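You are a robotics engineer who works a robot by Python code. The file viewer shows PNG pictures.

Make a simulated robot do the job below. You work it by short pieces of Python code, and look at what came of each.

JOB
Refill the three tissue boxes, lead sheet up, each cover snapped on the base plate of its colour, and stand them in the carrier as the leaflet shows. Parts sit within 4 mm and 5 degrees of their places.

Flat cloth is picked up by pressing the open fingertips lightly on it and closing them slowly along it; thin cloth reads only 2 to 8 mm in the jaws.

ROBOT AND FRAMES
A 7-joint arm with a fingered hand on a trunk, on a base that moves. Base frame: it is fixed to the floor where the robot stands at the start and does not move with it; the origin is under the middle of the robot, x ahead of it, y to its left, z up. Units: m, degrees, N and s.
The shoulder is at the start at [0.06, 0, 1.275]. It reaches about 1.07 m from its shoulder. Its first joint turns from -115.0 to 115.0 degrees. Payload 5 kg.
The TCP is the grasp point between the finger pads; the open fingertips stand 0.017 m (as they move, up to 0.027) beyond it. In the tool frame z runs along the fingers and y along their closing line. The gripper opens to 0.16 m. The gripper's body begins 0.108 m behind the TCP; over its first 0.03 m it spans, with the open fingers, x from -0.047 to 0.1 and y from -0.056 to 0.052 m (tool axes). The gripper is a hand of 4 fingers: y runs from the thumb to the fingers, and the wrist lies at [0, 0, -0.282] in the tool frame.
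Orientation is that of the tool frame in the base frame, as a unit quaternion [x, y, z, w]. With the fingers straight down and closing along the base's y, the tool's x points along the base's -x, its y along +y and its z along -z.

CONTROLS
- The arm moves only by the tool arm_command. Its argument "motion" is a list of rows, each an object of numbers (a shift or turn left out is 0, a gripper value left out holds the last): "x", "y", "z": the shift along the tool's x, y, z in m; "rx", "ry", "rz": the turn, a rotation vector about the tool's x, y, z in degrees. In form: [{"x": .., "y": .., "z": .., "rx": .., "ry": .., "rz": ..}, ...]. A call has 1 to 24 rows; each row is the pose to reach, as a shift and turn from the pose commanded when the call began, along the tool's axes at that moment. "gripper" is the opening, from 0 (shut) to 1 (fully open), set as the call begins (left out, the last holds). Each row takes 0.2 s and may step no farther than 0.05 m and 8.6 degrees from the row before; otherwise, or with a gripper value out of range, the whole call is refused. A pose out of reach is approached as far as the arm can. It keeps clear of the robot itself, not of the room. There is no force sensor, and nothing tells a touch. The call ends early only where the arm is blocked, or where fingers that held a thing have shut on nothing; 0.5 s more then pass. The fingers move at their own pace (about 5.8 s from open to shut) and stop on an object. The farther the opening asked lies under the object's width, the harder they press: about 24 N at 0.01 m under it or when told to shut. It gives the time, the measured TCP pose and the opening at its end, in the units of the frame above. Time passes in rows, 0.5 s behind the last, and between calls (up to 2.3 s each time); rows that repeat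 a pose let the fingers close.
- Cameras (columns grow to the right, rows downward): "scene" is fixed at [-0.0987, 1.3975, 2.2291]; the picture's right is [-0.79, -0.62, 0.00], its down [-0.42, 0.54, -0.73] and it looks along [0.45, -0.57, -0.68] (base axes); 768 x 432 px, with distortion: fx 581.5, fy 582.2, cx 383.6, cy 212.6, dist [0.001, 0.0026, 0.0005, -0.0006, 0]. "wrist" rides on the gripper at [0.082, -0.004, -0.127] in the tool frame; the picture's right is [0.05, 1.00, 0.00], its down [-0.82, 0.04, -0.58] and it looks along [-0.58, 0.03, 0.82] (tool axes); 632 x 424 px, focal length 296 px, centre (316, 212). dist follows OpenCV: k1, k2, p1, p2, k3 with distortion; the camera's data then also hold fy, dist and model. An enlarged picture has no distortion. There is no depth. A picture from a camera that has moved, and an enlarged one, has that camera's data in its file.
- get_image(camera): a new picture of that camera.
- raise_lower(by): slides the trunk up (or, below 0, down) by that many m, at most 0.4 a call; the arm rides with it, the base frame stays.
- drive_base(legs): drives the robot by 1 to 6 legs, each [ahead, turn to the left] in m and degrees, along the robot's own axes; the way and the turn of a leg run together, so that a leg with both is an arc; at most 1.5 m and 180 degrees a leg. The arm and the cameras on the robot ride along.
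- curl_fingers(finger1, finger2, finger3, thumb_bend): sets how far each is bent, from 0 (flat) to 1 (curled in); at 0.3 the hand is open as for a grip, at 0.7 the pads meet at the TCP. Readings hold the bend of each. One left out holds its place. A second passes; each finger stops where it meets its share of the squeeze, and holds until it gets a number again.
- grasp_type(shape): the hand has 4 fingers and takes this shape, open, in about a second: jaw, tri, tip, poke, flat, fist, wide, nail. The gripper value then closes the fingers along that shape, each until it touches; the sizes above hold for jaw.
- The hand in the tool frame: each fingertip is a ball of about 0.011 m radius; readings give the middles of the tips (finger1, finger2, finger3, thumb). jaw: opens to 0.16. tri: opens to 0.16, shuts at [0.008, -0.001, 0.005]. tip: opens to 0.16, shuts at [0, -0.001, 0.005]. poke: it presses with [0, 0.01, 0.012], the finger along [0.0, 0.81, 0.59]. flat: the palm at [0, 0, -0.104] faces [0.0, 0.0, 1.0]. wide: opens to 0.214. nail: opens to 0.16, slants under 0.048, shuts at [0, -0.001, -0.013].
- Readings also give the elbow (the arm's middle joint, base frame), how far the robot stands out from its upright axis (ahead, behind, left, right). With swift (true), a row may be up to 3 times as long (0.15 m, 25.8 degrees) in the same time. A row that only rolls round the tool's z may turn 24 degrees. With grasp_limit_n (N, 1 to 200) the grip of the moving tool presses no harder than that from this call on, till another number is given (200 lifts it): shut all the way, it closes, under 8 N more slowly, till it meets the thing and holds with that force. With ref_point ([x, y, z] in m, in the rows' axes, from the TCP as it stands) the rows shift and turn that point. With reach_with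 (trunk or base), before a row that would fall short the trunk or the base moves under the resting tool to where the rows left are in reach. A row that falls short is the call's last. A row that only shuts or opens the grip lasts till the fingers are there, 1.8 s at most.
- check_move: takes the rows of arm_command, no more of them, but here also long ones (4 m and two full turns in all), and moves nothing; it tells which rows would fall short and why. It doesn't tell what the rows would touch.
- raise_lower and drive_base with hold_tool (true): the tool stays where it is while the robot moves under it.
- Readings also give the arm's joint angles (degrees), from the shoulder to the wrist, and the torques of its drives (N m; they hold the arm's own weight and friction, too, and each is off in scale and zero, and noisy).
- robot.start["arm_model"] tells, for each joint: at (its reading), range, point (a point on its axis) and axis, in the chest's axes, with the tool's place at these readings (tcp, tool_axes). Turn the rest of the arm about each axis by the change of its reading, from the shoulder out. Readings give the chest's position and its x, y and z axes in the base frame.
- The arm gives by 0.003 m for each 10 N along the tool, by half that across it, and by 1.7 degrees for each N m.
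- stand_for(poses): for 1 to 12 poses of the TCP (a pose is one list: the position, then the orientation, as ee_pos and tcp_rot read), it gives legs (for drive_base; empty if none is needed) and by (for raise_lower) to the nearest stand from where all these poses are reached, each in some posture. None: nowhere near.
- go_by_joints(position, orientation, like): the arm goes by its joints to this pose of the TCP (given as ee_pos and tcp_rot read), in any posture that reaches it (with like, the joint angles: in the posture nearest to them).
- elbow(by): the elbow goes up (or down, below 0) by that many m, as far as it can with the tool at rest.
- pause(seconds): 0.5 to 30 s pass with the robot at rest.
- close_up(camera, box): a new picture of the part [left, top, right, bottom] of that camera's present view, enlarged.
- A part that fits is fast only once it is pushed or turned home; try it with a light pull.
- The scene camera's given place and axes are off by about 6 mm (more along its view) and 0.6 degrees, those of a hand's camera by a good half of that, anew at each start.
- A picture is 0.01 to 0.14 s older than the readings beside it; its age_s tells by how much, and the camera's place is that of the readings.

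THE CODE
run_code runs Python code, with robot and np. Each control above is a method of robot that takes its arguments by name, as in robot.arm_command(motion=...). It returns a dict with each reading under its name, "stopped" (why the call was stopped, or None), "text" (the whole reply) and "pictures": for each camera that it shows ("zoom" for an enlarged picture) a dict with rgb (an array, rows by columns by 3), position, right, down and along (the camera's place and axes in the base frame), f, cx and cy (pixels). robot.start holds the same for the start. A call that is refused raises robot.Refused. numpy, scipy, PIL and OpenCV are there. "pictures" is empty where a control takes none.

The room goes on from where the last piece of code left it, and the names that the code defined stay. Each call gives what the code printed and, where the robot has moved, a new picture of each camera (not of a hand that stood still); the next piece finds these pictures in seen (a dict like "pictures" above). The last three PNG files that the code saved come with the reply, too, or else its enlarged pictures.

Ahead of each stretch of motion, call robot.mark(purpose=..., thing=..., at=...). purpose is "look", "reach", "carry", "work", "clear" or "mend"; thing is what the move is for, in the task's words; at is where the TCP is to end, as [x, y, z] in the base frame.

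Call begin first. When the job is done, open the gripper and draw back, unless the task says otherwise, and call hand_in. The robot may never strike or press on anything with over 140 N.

Request:
begin()

```text
The code runs in /workdir/runs/start0.
t: 0.0
ee_pos: [0.4037, -0.3171, 1.0918]
tcp_rot: [0.001, 1.0, 0.0, 0.0]
gripper_width: 0.1599
shape: jaw
bend: [0.3, 0.3, 0.3, 0.3]
fingertips: [[0.0297, 0.0893, 0.0066], [0.0001, 0.0899, 0.0065], [-0.0296, 0.0906, 0.0069], [0.0, -0.0913, 0.0042]]
joint angles: [56.1, 19.7, 15.3, 116.6, -21.0, 51.9, -140.2]
joint torques: [1.44, -17.83, 1.15, -4.15, -0.28, 0.23, -0.37]
elbow: [0.1599, -0.1317, 1.6249]
trunk travel left (down, up): [-0.884, 0.106]
robot x, y, heading: [0.0005, -0.0028, 0.1]
stands out: [0.469, 0.302, 0.345, 0.425]
chest position: [0.0001, 0.001, 1.2755]
chest axes: [[1.0, 0.0, 0.0], [0.0, 1.0, 0.0], [0.0, 0.0, 1.0]]
at 0 s; pictures: scene, wrist
```

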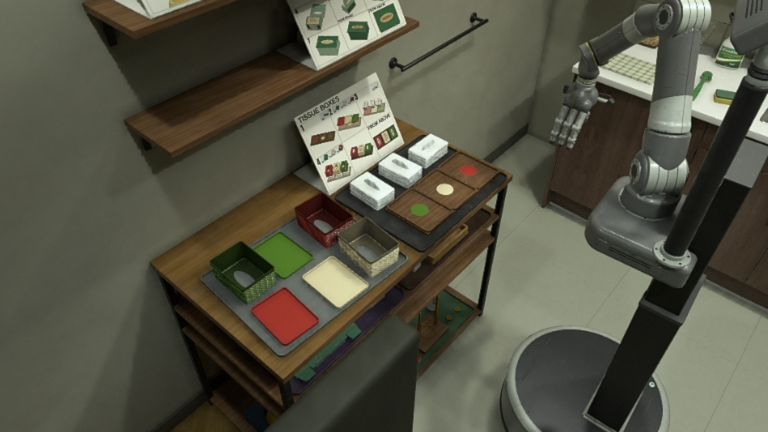

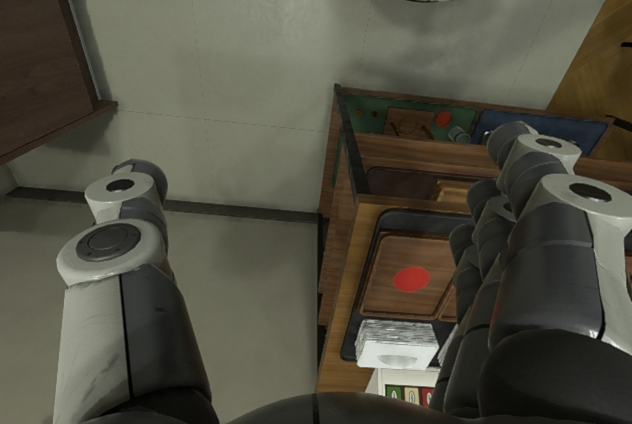

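```python
from PIL import Image
import json
def save(p,name):
    Image.fromarray(np.asarray(p['rgb']).astype(np.uint8)).save(name)
for k,v in robot.start.items():
    if k not in('pictures','text'): print(k,v)
r=robot.close_up(camera='scene',box=[285,65,415,195]); save(r['pictures']['zoom'],'a.png'); print(r['text']); print({k:v for k,v in r['pictures']['zoom'].items() if k!='rgb'}, r['pictures']['zoom']['rgb'].shape)
r=robot.close_up(camera='scene',box=[280,0,420,80]); save(r['pictures']['zoom'],'b.png')
r=robot.close_up(camera='scene',box=[190,170,420,360]); save(r['pictures']['zoom'],'c.png')
```

```text
stopped None
t 0.0
ee_pos [0.4037, -0.3171, 1.0918]
tcp_rot [0.001, 1.0, 0.0, 0.0]
gripper_width 0.1599
shape jaw
bend [0.3, 0.3, 0.3, 0.3]
fingertips [[0.0297, 0.0893, 0.0066], [0.0001, 0.0899, 0.0065], [-0.0296, 0.0906, 0.0069], [0.0, -0.0913, 0.0042]]
joint angles [56.1, 19.7, 15.3, 116.6, -21.0, 51.9, -140.2]
joint torques [1.44, -17.83, 1.15, -4.15, -0.28, 0.23, -0.37]
elbow [0.1599, -0.1317, 1.6249]
trunk travel left (down, up) [-0.884, 0.106]
robot x, y, heading [0.0005, -0.0028, 0.1]
stands out [0.469, 0.302, 0.345, 0.425]
chest position [0.0001, 0.001, 1.2755]
chest axes [[1.0, 0.0, 0.0], [0.0, 1.0, 0.0], [0.0, 0.0, 1.0]]
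arm_model {'at': [56.13, 19.73, 15.27, 116.62, -20.96, 51.9, -140.19], 'range': [[-112.0, 112.0], [-18.0, 155.0], [-147.0, 147.0], [2.0, 147.0], [-164.0, 164.0], [-164.0, 164.0], [-172.0, 172.0]], 'point': [[0.06, 0.0, -0.0999], [0.06, 0.0001, 0.0001], [0.0818, -0.0325, 0.1093], [0.1614, -0.1324, 0.3514], [0.2518, -0.2055, 0.2892], [0.4024, -0.3171, 0.0987], [0.4024, -0.3171, 0.0287]], 'axis': [[0.0, 0.0, -1.0], [0.8303, 0.5573, 0.0], [0.1881, -0.2802, 0.9413], [0.6629, 0.7434, 0.0889], [0.5636, -0.4173, -0.7128], [0.6652, 0.5543, -0.5002], [0.0, -0.0001, -1.0]], 'slides': [False, False, False, False, False, False, False], 'tcp': [0.4024, -0.3171, -0.1831], 'tool_axes': [[-1.0, 0.0001, 0.0], [0.0001, 1.0, -0.0001], [0.0, -0.0001, -1.0]]}
3.35 times; it has an f, cx and cy of its own
{'position': array([-0.0987,  1.3975,  2.2291]), 'right': array([-0.7864, -0.6177,  0.    ]), 'down': array([-0.4216,  0.5367, -0.7309]), 'along': array([ 0.4515, -0.5748, -0.6825]), 'f': 1948.4, 'cx': 496.5, 'cy': 494.0, 'age_s': 0.025} (435, 768, 3)
at 0 s; pictures: a.png, b.png, c.png
```

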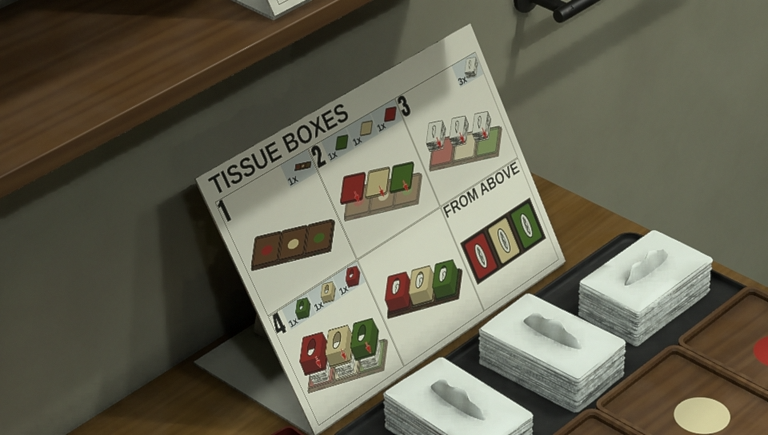

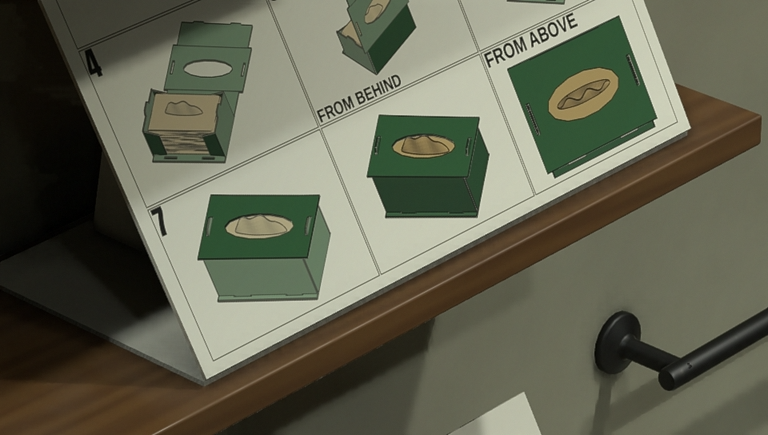

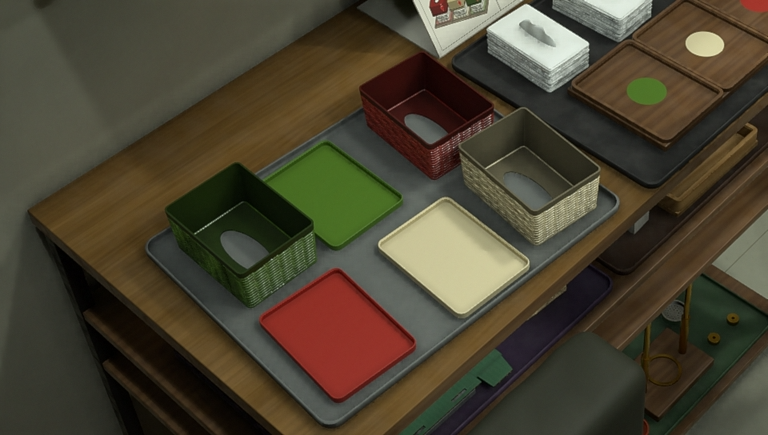

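```python
def zoom(box,name,cam='scene'):
    r=robot.close_up(camera=cam,box=box); p=r['pictures']['zoom']; save(p,name); return p
z1=zoom([295,95,375,150],'a.png')
z2=zoom([315,135,395,190],'b.png')
z3=zoom([345,85,415,150],'c.png')
print(z1['f'],z1['rgb'].shape)
```

```text
4605.6 (435, 768, 3)
at 0 s; pictures: a.png, b.png, c.png
```

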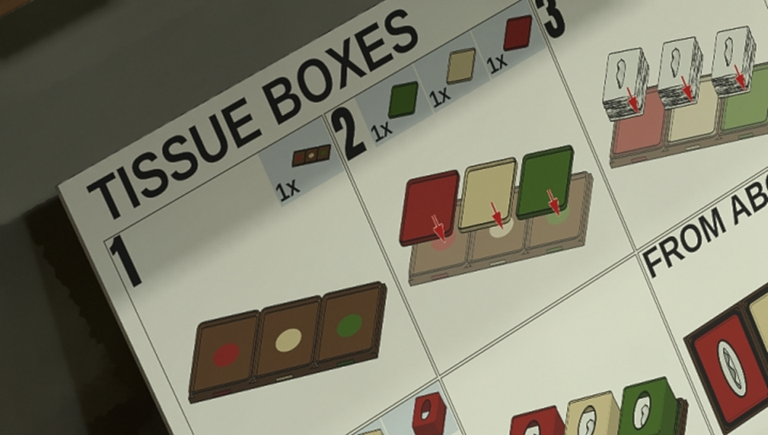

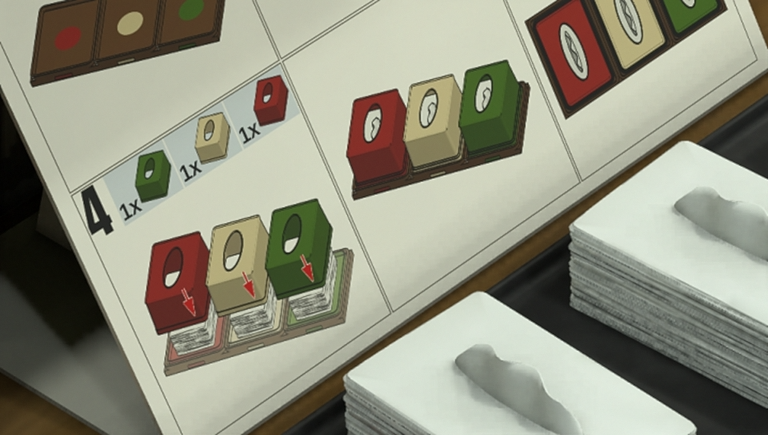

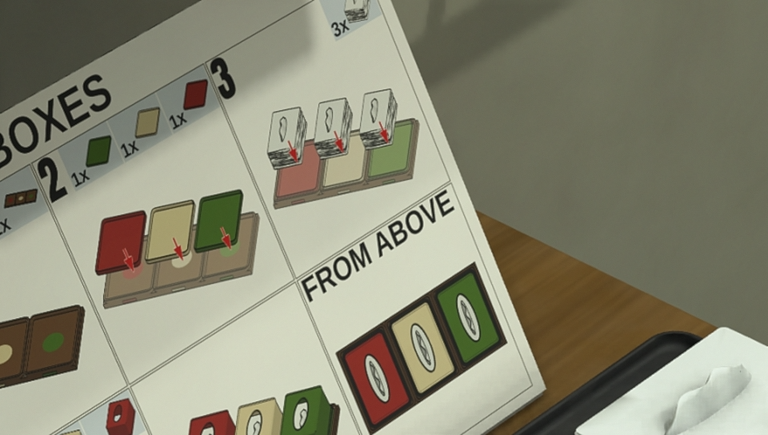

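```python
Z={}
Z['car']=zoom([380,140,512,255],'a.png')
Z['st']=zoom([340,125,460,215],'b.png')
Z['all']=zoom([140,100,520,400],'c.png')
```

```text
at 0 s; pictures: a.png, b.png, c.png
```

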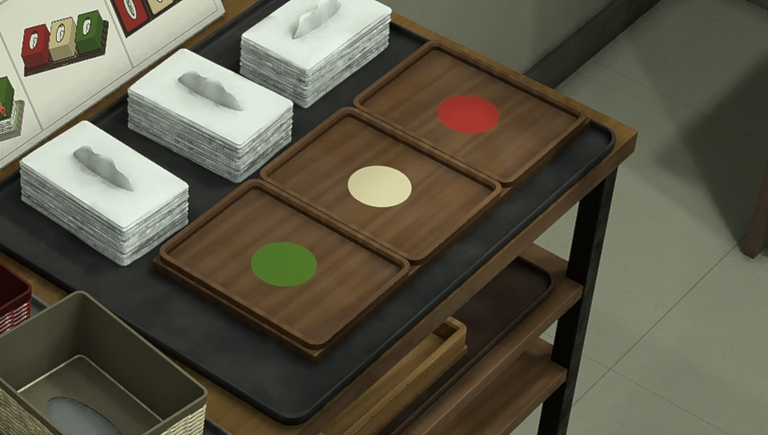

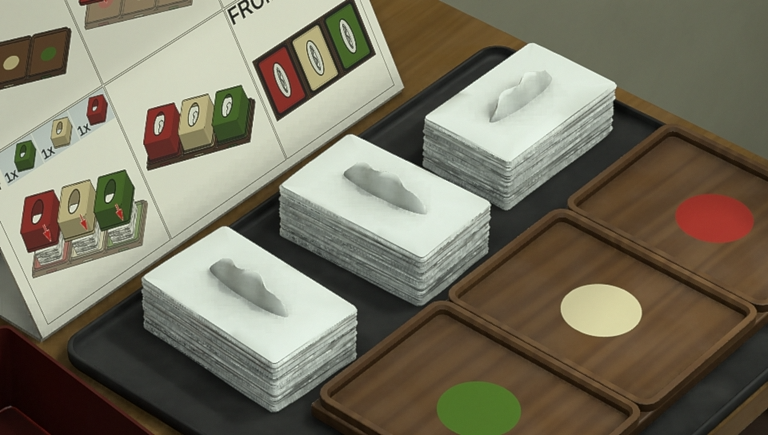

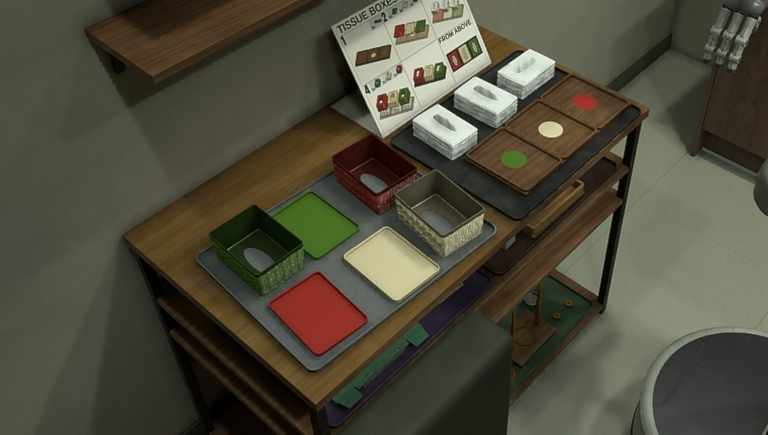

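```python
Z['g']=zoom([200,225,320,310],'a.png')
Z['rc']=zoom([288,188,408,280],'b.png')
Z['pl']=zoom([245,250,375,350],'c.png')
```

```text
at 0 s; pictures: a.png, b.png, c.png
```

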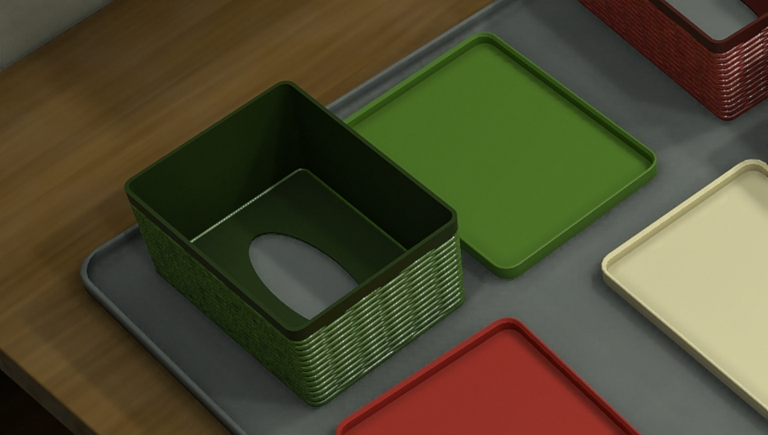

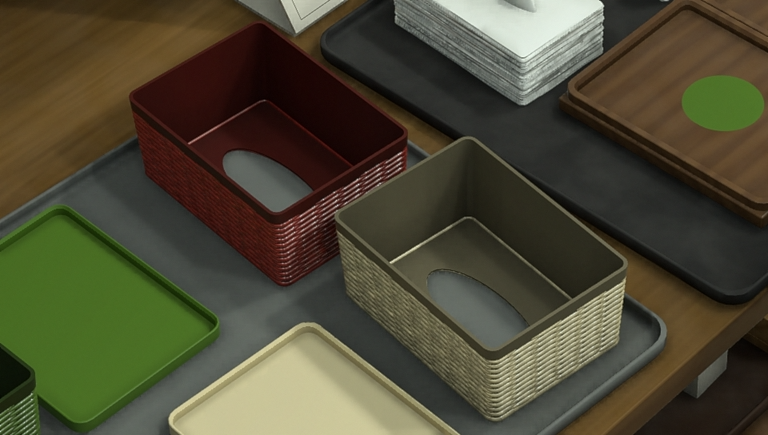

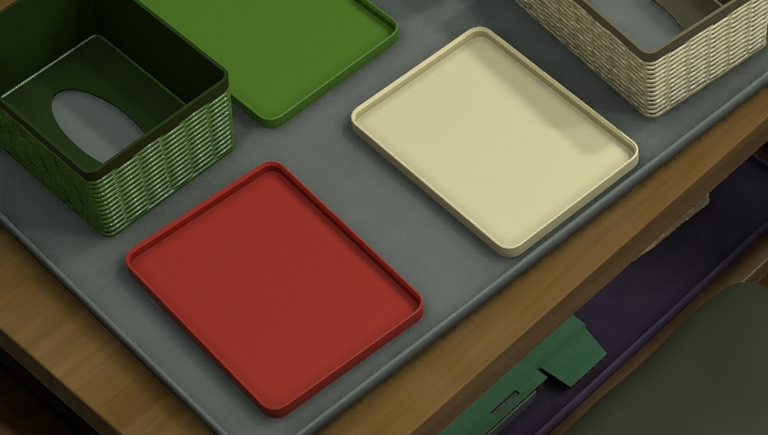

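```python
def ray(p,u,v):
    d=np.array(p['along'])+np.array(p['right'])*(u-p['cx'])/p['f']+np.array(p['down'])*(v-p['cy'])/p.get('fy',p['f'])
    return np.array(p['position']),d/np.linalg.norm(d)
def onz(p,u,v,z):
    o,d=ray(p,u,v); return o+d*(z-o[2])/d[2]
def proj(p,X):
    X=np.asarray(X,float)-np.array(p['position']); a=X@np.array(p['along'])
    return np.stack([p['cx']+p['f']*(X@np.array(p['right']))/a,p['cy']+p.get('fy',p['f'])*(X@np.array(p['down']))/a],-1)
def tri(rays):
    A=np.zeros((3,3));b=np.zeros(3)
    for o,d in rays:
        M=np.eye(3)-np.outer(d,d);A+=M;b+=M@o
    X=np.linalg.solve(A,b)
    return X,[np.linalg.norm(np.cross(X-o,d)) for o,d in rays]
np.set_printoptions(precision=4,suppress=True,linewidth=160)
W0=robot.start['pictures']['wrist'];S0=robot.start['pictures']['scene']
print({k:v for k,v in W0.items() if k!='rgb'});print({k:v for k,v in S0.items() if k!='rgb'})
Z['w0']=zoom([320,185,480,400],'a.png','wrist')
print({k:v for k,v in Z['w0'].items() if k!='rgb'})
print(tri([ray(Z['car'],469,114),ray(W0,411.5,278.5)]))
print(tri([ray(Z['car'],638,132),ray(W0,358,203)]))
```

```text
{'position': array([ 0.3212, -0.3212,  1.2186]), 'right': array([-0.0517,  0.9987, -0.0006]), 'down': array([0.8165, 0.0426, 0.5758]), 'along': array([ 0.5751,  0.0293, -0.8176]), 'f': 295.5, 'cx': 316.0, 'cy': 212.0, 'age_s': 0.037}
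{'position': array([-0.0987,  1.3975,  2.2291]), 'right': array([-0.7864, -0.6177,  0.    ]), 'down': array([-0.4216,  0.5367, -0.7309]), 'along': array([ 0.4515, -0.5748, -0.6825]), 'f': 581.5, 'cx': 383.6, 'cy': 212.6, 'fy': 582.2, 'dist': array([ 0.001 ,  0.0026,  0.0005, -0.0006,  0.    ]), 'model': 'radial', 'age_s': 0.025}
{'position': array([ 0.3212, -0.3212,  1.2186]), 'right': array([-0.0517,  0.9987, -0.0006]), 'down': array([0.8165, 0.0426, 0.5758]), 'along': array([ 0.5751,  0.0293, -0.8176]), 'f': 582.7, 'cx': 150.3, 'cy': 53.2, 'age_s': 0.037}
(array([ 0.7019, -0.1344,  0.8625]), [np.float64(0.00229189893411943), np.float64(0.002291898934119222)])
(array([ 0.5689, -0.2432,  0.8353]), [np.float64(0.0011973099960533072), np.float64(0.0011973099960532877)])
at 0 s; pictures: a.png
```

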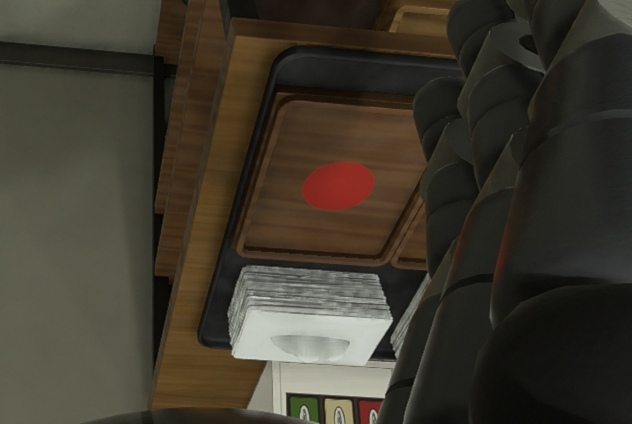

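```python
import cv2
def rect(p,z,x0,x1,y0,y1,res,name,grid=0.05):
    # up = +x, left = +y
    xs=np.arange(x1,x0,-res);ys=np.arange(y1,y0,-res)
    X,Y=np.meshgrid(xs,ys,indexing='ij')
    P=np.stack([X,Y,np.full_like(X,z)],-1)
    uv=proj(p,P).astype(np.float32)
    im=cv2.remap(np.asarray(p['rgb']).astype(np.uint8),uv[...,0]-0.0,uv[...,1]-0.0,cv2.INTER_CUBIC)
    if grid:
        ov=im.copy()
        for x in np.arange(np.ceil(x0/grid)*grid,x1,grid):
            r=int(round((x1-x)/res));cv2.line(ov,(0,r),(im.shape[1],r),(0,255,255),1);cv2.putText(im,'%.2f'%x,(2,r-2),0,0.4,(255,255,0),1);cv2.putText(ov,'%.2f'%x,(2,r-2),0,0.4,(255,255,0),1)
        for y in np.arange(np.ceil(y0/grid)*grid,y1,grid):
            c=int(round((y1-y)/res));cv2.line(ov,(c,0),(c,im.shape[0]),(0,255,255),1);cv2.putText(im,'%.2f'%y,(c+2,12),0,0.4,(255,255,0),1);cv2.putText(ov,'%.2f'%y,(c+2,12),0,0.4,(255,255,0),1)
        im=cv2.addWeighted(im,0.75,ov,0.25,0)
    Image.fromarray(im).save(name);return im
rect(Z['all'],0.85,0.3,1.2,-0.35,0.95,0.0011,'a.png',0.1)
def show(tag,p,pts,z):
    P=np.array([onz(p,u,v,z) for u,v in pts]);print(tag,P[:,:2].round(4).tolist(),'c',P.mean(0),'sides',np.array([np.linalg.norm(P[i]-P[(i+1)%len(P)]) for i in range(len(P))]),'ang',np.array([np.degrees(np.arctan2(*(P[(i+1)%len(P)]-P[i])[1::-1])) for i in range(len(P))]).round(1));return P
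show('redplate',Z['pl'],[(272,157),(429,303),(277,415),(121,260)],0.858)
show('creamplate',Z['pl'],[(478,23),(644,151),(511,254),(346,117)],0.858)
show('greencov',Z['g'],[(286,78),(463,216),(298,336),(121,187)],0.93)
show('redcov',Z['rc'],[(260,17),(412,131),(277,216),(126,98)],0.93)
show('creamcov',Z['rc'],[(471,133),(632,261),(494,355),(330,215)],0.93)
show('st1',Z['st'],[(224,224),(360,309),(275,366),(139,276)],0.90)
show('st2',Z['st'],[(353,132),(493,204),(420,261),(276,185)],0.90)
show('st3',Z['st'],[(531,41),(619,85),(507,163),(421,116)],0.90)
show('carr',Z['car'],[(433,39),(592,118),(317,351),(155,254)],0.868)
for t,p,a,b,z in [('gc',Z['g'],(298,333),(316,406),0.848),('cc',Z['rc'],(494,352),(497,420),0.848),('rc',Z['rc'],(277,214),(287,286),0.848),('s1',Z['st'],(275,364),(275,411),0.848),('s2',Z['st'],(420,259),(419,306),0.848),('rp',Z['pl'],(277,409),(278,418),0.848)]:
    B=onz(p,*b,z);print(t,B,tri([ray(p,*a),(B,np.array([0,0,1.]))]))
```

```text
redplate [[0.8438, 0.6866], [0.6726, 0.7109], [0.6894, 0.8352], [0.8596, 0.8128]] c [0.7664 0.7614 0.858 ] sides [0.1729 0.1254 0.1717 0.1272] ang [171.9  82.3  -7.5 -97.2]
creamplate [[0.8157, 0.5029], [0.6429, 0.5219], [0.6567, 0.647], [0.8287, 0.6282]] c [0.736 0.575 0.858] sides [0.1739 0.1258 0.1731 0.126 ] ang [173.7  83.7  -6.2 -95.9]
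greencov [[1.0323, 0.6769], [0.8668, 0.6889], [0.8746, 0.8085], [1.0407, 0.7968]] c [0.9536 0.7428 0.93  ] sides [0.1659 0.1198 0.1665 0.1202] ang [175.9  86.3  -4.  -94. ]
redcov [[0.9908, 0.3509], [0.8275, 0.3746], [0.8448, 0.493], [1.0058, 0.472]] c [0.9172 0.4226 0.93  ] sides [0.165  0.1197 0.1623 0.1221] ang [171.8  81.7  -7.4 -97.1]
creamcov [[0.7943, 0.351], [0.634, 0.3802], [0.6531, 0.5001], [0.8177, 0.4705]] c [0.7248 0.4255 0.93  ] sides [0.1629 0.1214 0.1673 0.1217] ang [ 169.7   81.   -10.2 -101.1]
st1 [[0.9632, 0.1433], [0.8239, 0.158], [0.8337, 0.2443], [0.9738, 0.2286]] c [0.8986 0.1935 0.9   ] sides [0.1401 0.0869 0.141  0.086 ] ang [174.   83.5  -6.4 -97.1]
st2 [[0.9562, -0.0066], [0.8185, -0.0008], [0.8219, 0.0874], [0.9619, 0.0824]] c [0.8896 0.0406 0.9   ] sides [0.1378 0.0883 0.14   0.0892] ang [177.6  87.8  -2.1 -93.7]
st3 [[0.9166, -0.1923], [0.8274, -0.1861], [0.8392, -0.0486], [0.9268, -0.056]] c [ 0.8775 -0.1207  0.9   ] sides [0.0895 0.1381 0.0879 0.1367] ang [176.1  85.1  -4.9 -94.3]
carr [[0.7902, -0.2072], [0.598, -0.1952], [0.625, 0.2363], [0.8134, 0.2249]] c [0.7066 0.0147 0.868 ] sides [0.1926 0.4324 0.1888 0.4328] ang [176.4  86.4  -3.5 -93.1]
gc [0.8884 0.8001 0.848 ] (array([0.8883, 0.8   , 0.9141]), [np.float64(0.00021051009455547092), np.float64(0.00021051009455558102)])
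cc [0.6629 0.4868 0.848 ] (array([0.6633, 0.4871, 0.9145]), [np.float64(0.0005060061536190637), np.float64(0.0005060061536187429)])
rc [0.853  0.4821 0.848 ] (array([0.8537, 0.4829, 0.9186]), [np.float64(0.0010405688867991107), np.float64(0.001040568886799238)])
s1 [0.8398 0.2373 0.848 ] (array([0.8396, 0.2372, 0.8936]), [np.float64(0.00016282442919076558), np.float64(0.00016282442919089484)])
s2 [0.8271 0.0793 0.848 ] (array([0.8273, 0.0794, 0.8939]), [np.float64(0.0002670664602604252), np.float64(0.00026706646026021535)])
rp [0.693  0.8323 0.848 ] (array([0.6929, 0.8321, 0.8578]), [np.float64(0.00024483517540159087), np.float64(0.00024483517540161863)])
at 0 s; pictures: a.png
```

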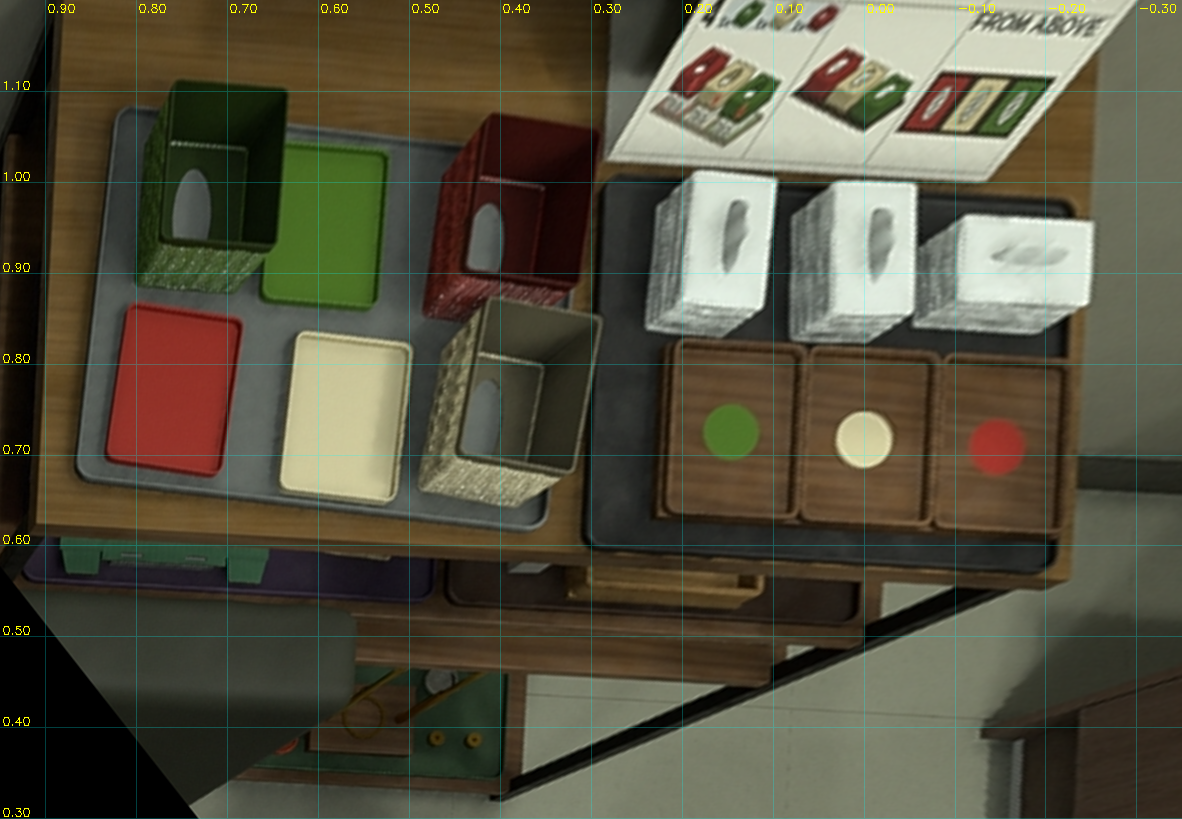

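```python
Z['ch']=zoom([170,290,520,432],'a.png')
Z['w1']=zoom([420,0,632,160],'b.png','wrist')
Z['rb']=zoom([400,0,768,432],'c.png')
for uv in [(622,45),(608,117),(545,108),(605,0),(338,86),(420,2)]: print(uv,onz(W0,*uv,0))
for uv in [(481,316),(180,430),(207,403),(205,395),(528,132)]: print(uv,onz(S0,*uv,0))
for z in (0.5,0.7,0.9,1.1): print(z,[onz(S0,*uv,z)[:2] for uv in [(392,316),(418,335),(265,430),(414,430)]])
for uv in [(151,263),(512,177),(283,378),(400,120)]: print('table',onz(S0,*uv,0.84))
for z in (1.1,1.2,1.3,1.4): print(z,[onz(S0,*uv,z)[:2] for uv in [(124,120),(170,151),(419,21)]])
```

```text
(622, 45) [0.3853 0.7863 0.    ]
(608, 117) [0.6388 0.8964 0.    ]
(545, 108) [0.6169 0.6199 0.    ]
(605, 0) [0.2606 0.6442 0.    ]
(338, 86) [ 0.5769 -0.2232  0.    ]
(420, 2) [0.298  0.0269 0.    ]
(481, 316) [ 0.5733 -0.2022  0.    ]
(180, 430) [1.2298 1.0286 0.    ]
(207, 403) [1.2376 0.8854 0.    ]
(205, 395) [1.2731 0.867  0.    ]
(528, 132) [ 1.1076 -1.6797  0.    ]
0.5 [array([0.6788, 0.3579]), array([0.5555, 0.3666]), array([0.7238, 0.9479]), array([0.3591, 0.6615])]
0.7 [array([0.5889, 0.4781]), array([0.4798, 0.4859]), array([0.6286, 0.9999]), array([0.3061, 0.7466])]
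0.9 [array([0.4989, 0.5984]), array([0.4041, 0.6051]), array([0.5335, 1.0519]), array([0.2532, 0.8318])]
1.1 [array([0.409 , 0.7186]), array([0.3285, 0.7243]), array([0.4384, 1.1039]), array([0.2002, 0.9169])]
table [1.2602 0.8736 0.84  ]
table [ 0.5626 -0.2229  0.84  ]
table [0.6313 0.9052 0.84  ]
table [ 1.119  -0.2647  0.84  ]
1.1 [array([1.6353, 0.631 ]), array([1.3659, 0.6424]), array([ 1.2869, -0.6183])]
1.2 [array([1.4818, 0.6989]), array([1.2362, 0.7093]), array([ 1.1642, -0.4397])]
1.3 [array([1.3282, 0.7668]), array([1.1065, 0.7762]), array([ 1.0415, -0.2612])]
1.4 [array([1.1746, 0.8347]), array([0.9767, 0.8431]), array([ 0.9188, -0.0827])]
at 0 s; pictures: a.png, b.png, c.png
```

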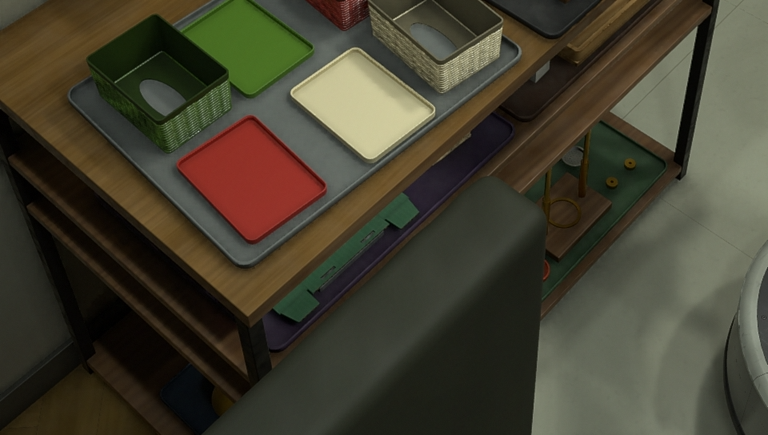

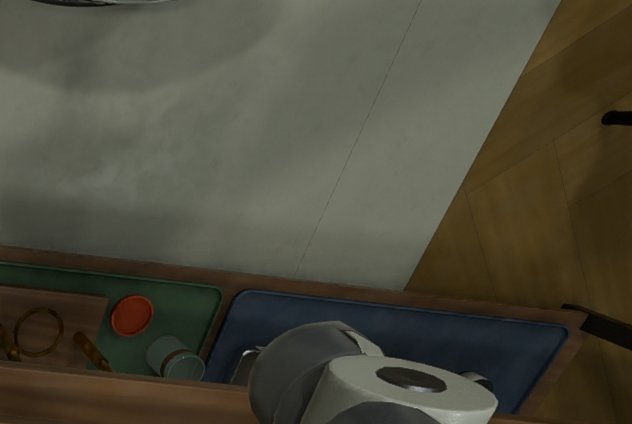

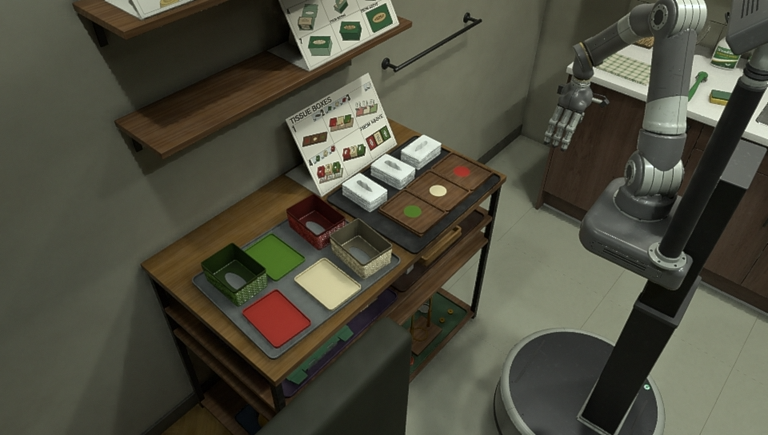

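```python
from scipy.spatial.transform import Rotation as Rot
st=robot.start
def toolcam(p,r):
    R=Rot.from_quat(r['tcp_rot']).as_matrix();t=np.array(r['ee_pos'])
    q=dict(p);q['position']=R.T@(np.array(p['position'])-t)
    for k in('right','down','along'):q[k]=R.T@np.array(p[k])
    return q
WT=toolcam(W0,st);print({k:WT[k] for k in('position','right','down','along')})
def onx(p,u,v,x):
    o,d=ray(p,u,v); return o+d*(x-o[0])/d[0]
for uv,x in [((109,242),0.014),((120,185),0.013),((591,192),0.044),((548,143),0.043)]: print(onx(WT,*uv,x))
print(proj(WT,np.array(st['fingertips'])))
Z['h']=zoom([535,70,625,155],'a.png')
zoom([0,130,260,424],'b.png','wrist');zoom([420,100,632,424],'c.png','wrist');
```

```text
{'position': array([ 0.0825, -0.0043, -0.1268]), 'right': array([0.0537, 0.9986, 0.0006]), 'down': array([-0.8164,  0.0442, -0.5758]), 'along': array([-0.575 ,  0.0305,  0.8176])}
[ 0.014  -0.0697 -0.0521]
[ 0.013  -0.0867 -0.014 ]
[ 0.044   0.0741 -0.0566]
[ 0.043   0.0885 -0.0169]
[[504.3375 150.577 ]
 [482.4423 202.121 ]
 [464.5251 243.3212]
 [138.4493 188.786 ]]
at 0 s; pictures: a.png, b.png, c.png
```

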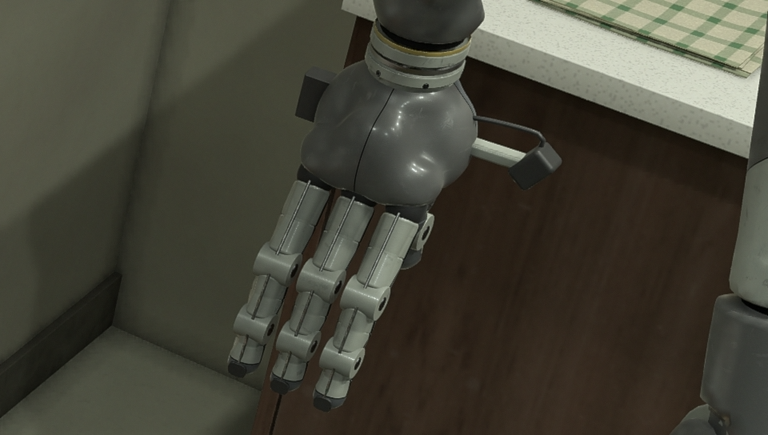

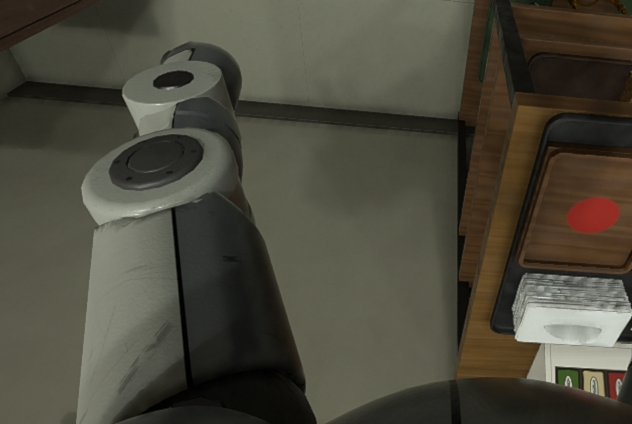

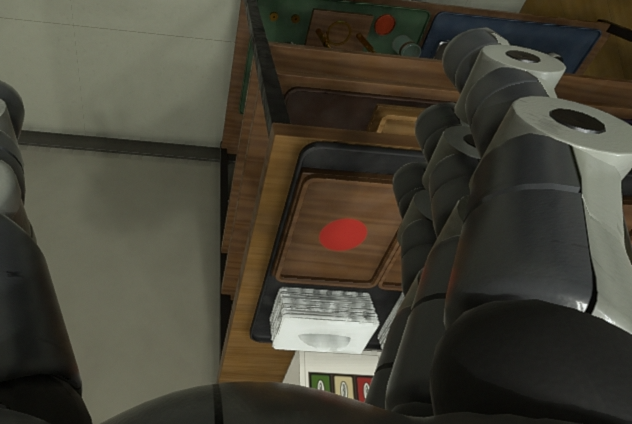

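```python
def zat(X,w=128,name=None,cam='scene',n=1):
    u,v=proj(S0,X);h=w*432/768
    box=[float(u-w/2),float(v-h/2),float(u+w/2),float(v+h/2)]
    ims=[robot.close_up(camera=cam,box=[int(round(b)) for b in box])['pictures']['zoom'] for i in range(n)]
    p=dict(ims[0]);p['rgb']=np.mean([i['rgb'] for i in ims],0).round().astype(np.uint8)
    if name: save(p,name)
    return p
guess=dict(rp=(0.766,0.761,0.858),cp=(0.736,0.575,0.858),gp=(0.945,0.597,0.858),gc=(0.965,0.735,0.885),rc=(0.928,0.412,0.885),cc=(0.733,0.415,0.885),s1=(0.9,0.19,0.875),s2=(0.893,0.037,0.875),s3=(0.88,-0.125,0.875),kr=(0.70,-0.133,0.865),kc=(0.708,0.013,0.865),kg=(0.717,0.158,0.865))
SZ={k:zat(v,n=3) for k,v in guess.items()}
print([(k,p['f']) for k,p in SZ.items()])
AM=st['arm_model'];q0=np.array(AM['at']);AP=np.array(AM['point']);AA=np.array(AM['axis']);AA/=np.linalg.norm(AA,axis=1)[:,None];RNG=np.array(AM['range'])
def fk(q):
    R=np.eye(3);t=np.zeros(3);P=[];A=[]
    for i in range(7):
        P.append(R@AP[i]+t);A.append(R@AA[i])
        Ri=Rot.from_rotvec(AA[i]*np.radians(q[i]-q0[i])).as_matrix();ti=AP[i]-Ri@AP[i]
        t=R@ti+t;R=R@Ri
    return R@np.array(AM['tcp'])+t,R@np.array(AM['tool_axes']).T,np.array(P),np.array(A)
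def ik(q,p,Rm,it=30,up=0.0):
    q=np.array(q,float)
    for k in range(it):
        x,R,P,A=fk(q)
        e=np.r_[p-x,0.3*Rot.from_matrix(Rm@R.T).as_rotvec()]
        J=np.vstack([np.cross(A,x-P).T,0.3*A.T])
        Ji=J.T@np.linalg.inv(J@J.T+1e-5*np.eye(6))
        g=np.zeros(7);g[:3]=np.cross(A[:3],P[3]-P[:3])[:,2]
        dq=Ji@e+(up*(np.eye(7)-Ji@J)@g if k<it-6 else 0)
        q+=np.degrees(dq*min(1,0.3/max(1e-9,np.abs(dq).max())))
    return q,np.linalg.norm(e)
def ori(head,lean=0):
    # head: heading of the camera side (tool x); lean>0: wrist leans toward the camera side
    R0=np.array([[1,0,0],[0,-1,0],[0,0,-1.]]).T
    return (Rot.from_euler('z',head,degrees=True)*Rot.from_euler('y',lean,degrees=True)).as_matrix()@R0
def simpath(base,hd,wps,dz=0,q=None,verbose=True):
    Rb=Rot.from_euler('z',hd,degrees=True).as_matrix();c=np.array([base[0],base[1],1.275+dz])
    q=q0.copy() if q is None else q
    x,R,_,_=fk(q);prev=np.r_[Rb@x+c,180+hd,0]
    for nm,w in wps:
        w=np.array(w,float);qs=[];em=0
        for s in np.linspace(0,1,9)[1:]:
            v=prev+(w-prev)*s
            q,e=ik(q,Rb.T@(v[:3]-c),Rb.T@ori(v[3],v[4]),it=14,up=0.5);qs.append(q);em=max(em,e)
        qs=np.array(qs);prev=w
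        print(nm,q.round(0),'err %.4f'%em,'margin',np.minimum(qs-RNG[:,0],RNG[:,1]-qs).min(0).round(0))
wps=[('rp',(0.766,0.761,0.875,172,0)),('kr',(0.70,-0.133,0.89,176,0)),('gp',(0.95,0.595,0.875,176,0)),('kg',(0.717,0.158,0.89,176,0)),('s3',(0.88,-0.125,0.89,85,0)),('kr',(0.70,-0.133,0.91,-4,0)),
('gc',(0.94,0.737,0.915,-4,-15)),('set',(0.76,0.62,0.955,90,75)),('over',(0.76,0.6,1.04,90,0)),('rep',(0.76,0.58,0.955,90,-80)),('kg',(0.742,0.158,0.93,-4,10)),('cc',(0.708,0.42,0.915,-10,-15)),('set',(0.76,0.62,0.955,90,75)),('over',(0.76,0.6,1.04,90,0)),('rep',(0.76,0.58,0.955,90,-80)),('kr',(0.725,-0.133,0.93,-4,10)),
('gc',(0.94,0.737,0.915,-4,-15)),('set-',(0.76,0.58,0.955,-70,75)),('over',(0.76,0.6,1.04,-70,0)),('rep',(0.76,0.62,0.955,-70,-80)),('kg',(0.742,0.158,0.93,-4,10))]
simpath((0.24,0.27),15,wps)
```

```text
[('rp', 3490.6), ('cp', 3490.6), ('gp', 3490.6), ('gc', 3492.8), ('rc', 3490.6), ('cc', 3488.4), ('s1', 3488.4), ('s2', 3488.4), ('s3', 3488.4), ('kr', 3486.2), ('kc', 3488.4), ('kg', 3488.4)]
rp [-29.  64.   3.  72. -17.  52. -48.] err 0.0000 margin [ 66.  38. 131.  22. 143. 112.  48.]
kr [  68.   53.   10.   94.  -24.   40. -132.] err 0.0000 margin [ 44.  61. 137.  25. 140. 124.  40.]
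gp [-10.  72.  -0.  54. -17.  63. -78.] err 0.0000 margin [ 54.  66. 139.  40. 143. 101.  50.]
kg [  34.   42.    3.  122.  -11.   19. -102.] err 0.0000 margin [ 78.  60. 144.  25. 149. 111.  70.]
s3 [ 45.  69. -11.  58.  -4.  63. -53.] err 0.0000 margin [ 67.  62. 136.  31. 156. 101.  73.]
kr [ 52.  51. -12.  95.   5.  42.  25.] err 0.0000 margin [ 60.  69. 135.  52. 159. 105. 129.]
gc [-32.  72. -19.  52.  -4.  54. 116.] err 0.0000 margin [ 68.  60. 128.  31. 148. 110.  56.]
set [ -43.  103.  -33.   12. -100.  176.  -44.] err 0.1320 margin [ 69.  52. 114.   1.  64. -12.  76.]
over [ -5.  36.  18. 100. -29.  54.  31.] err 0.0000 margin [ 72.  54. 129.  29.  73.  15. 134.]
rep [ 43.  76.  33. 105.  48.  60. -92.] err 0.0000 margin [ 63.  53.  99.  31. 116. 104.  80.]
kg [ 50.  45.  24. 110. 164. -49. -65.] err 0.0000 margin [ 61.  51. 118.   9.   0. 109.  64.]
cc [-24.  37. -16. 134. 163.   2. -37.] err 0.0000 margin [ 68.  53. 126.  13.  -0. 123. 107.]
set [ -43.  104.  -52.   12.  265. -172.  -58.] err 0.0236 margin [  69.   51.   95.   10. -101.  -12.  109.]
over [ -27.   35.  -10.  100.  202.  -53. -138.] err 0.0000 margin [ 56.  53.  89.  29. -88.  19.  34.]
rep [  27.   69.   16.  105.  282.  -79. -239.] err 0.0000 margin [  85.   51.  122.   31. -118.   85.  -67.]
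kr [  37.   59.  -30.   82.  221.  -63. -126.] err 0.0000 margin [  75.   55.  117.   14. -131.   90.  -78.]
gc [-31.  71. -16.  52. 200. -54. -33.] err 0.0000 margin [ 81.  62. 123.  39. -52. 110.  51.]
set- [ 19.  69.  11.  90. 267. -89. -40.] err 0.0000 margin [  87.   82.  136.   43. -103.   75.  132.]
over [-34.  36. -19. 100. 210. -54.  17.] err 0.0000 margin [  78.   54.  128.   42. -103.   81.  131.]
rep [ -49.   89.  -13.   45.  186. -132.   98.] err 0.0000 margin [ 63.  58. 126.  43. -36.  32.  74.]
kg [  7.  46. -28. 110.  16.  49.  44.] err 0.0000 margin [ 67.  52. 116.  12.   5.  65.  80.]
at 0 s; pictures: 054_zoom.png, 055_zoom.png, 056_zoom.png
```

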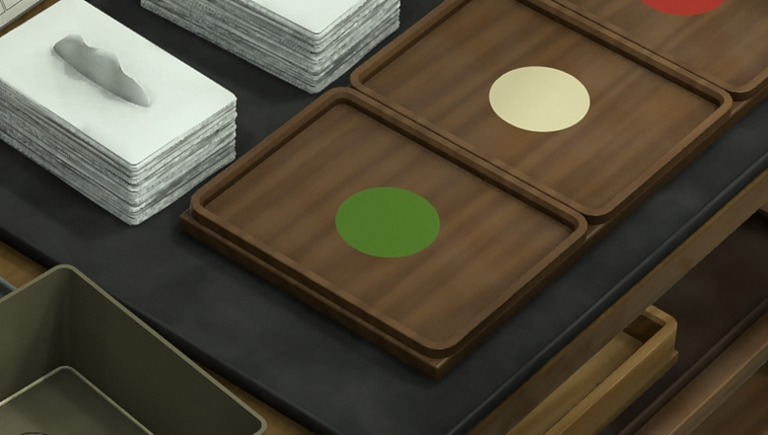

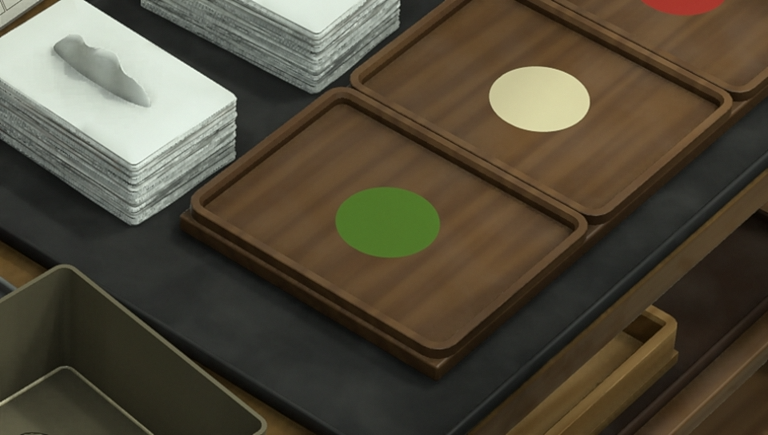

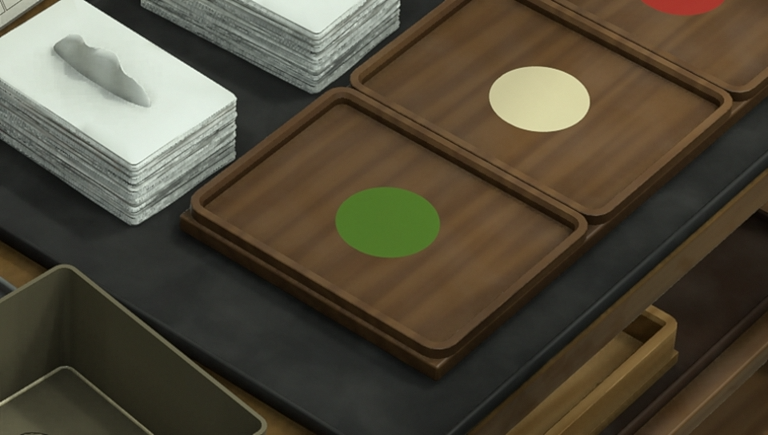

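```python
def Rz(a): return Rot.from_euler('z',a,degrees=True).as_matrix()
def sample(p,P):
    uv=proj(p,P).astype(np.float32)
    return cv2.remap(np.asarray(p['rgb']).astype(np.float32),uv[...,0]-PO,uv[...,1]-PO,cv2.INTER_CUBIC)
PO=0.5
def rloc(p,c,yaw,hx=0.105,hy=0.08,res=0.00025,name=None,gam=0.7,ticks=True):
    xs=np.arange(-hx,hx+1e-9,res);ys=np.arange(hy,-hy-1e-9,-res)
    X,Y=np.meshgrid(xs,ys);P=np.stack([X,Y,0*X],-1)@Rz(yaw).T+np.array(c)
    im=(255*(np.clip(sample(p,P),0,255)/255)**gam).astype(np.uint8).copy()
    if ticks:
        for x in range(-int(hx*100),int(hx*100)+1):
            u=int(round((x/100+hx)/res));v=int(round(hy/res));cv2.line(im,(u,v-4),(u,v+4),(0,255,255),1);cv2.putText(im,str(x*10),(u-10,v+16),0,0.33,(0,255,255),1)
        for y in range(-int(hy*100),int(hy*100)+1):
            v=int(round((hy-y/100)/res));u=int(round(hx/res));cv2.line(im,(u-4,v),(u+4,v),(0,255,255),1);cv2.putText(im,str(y*10),(u+6,v+4),0,0.33,(0,255,255),1)
    if name: Image.fromarray(im).save(name)
    return im
rloc(SZ['cp'],(0.736,0.575,0.858),-6.2,name='a.png')
rloc(SZ['cc'],(0.734,0.413,0.916),-10.2,name='b.png')
rloc(SZ['kc'],(0.7066,0.0147,0.868),-3.5,hy=0.09,name='c.png');
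```

```text
at 0 s; pictures: a.png, b.png, c.png
```

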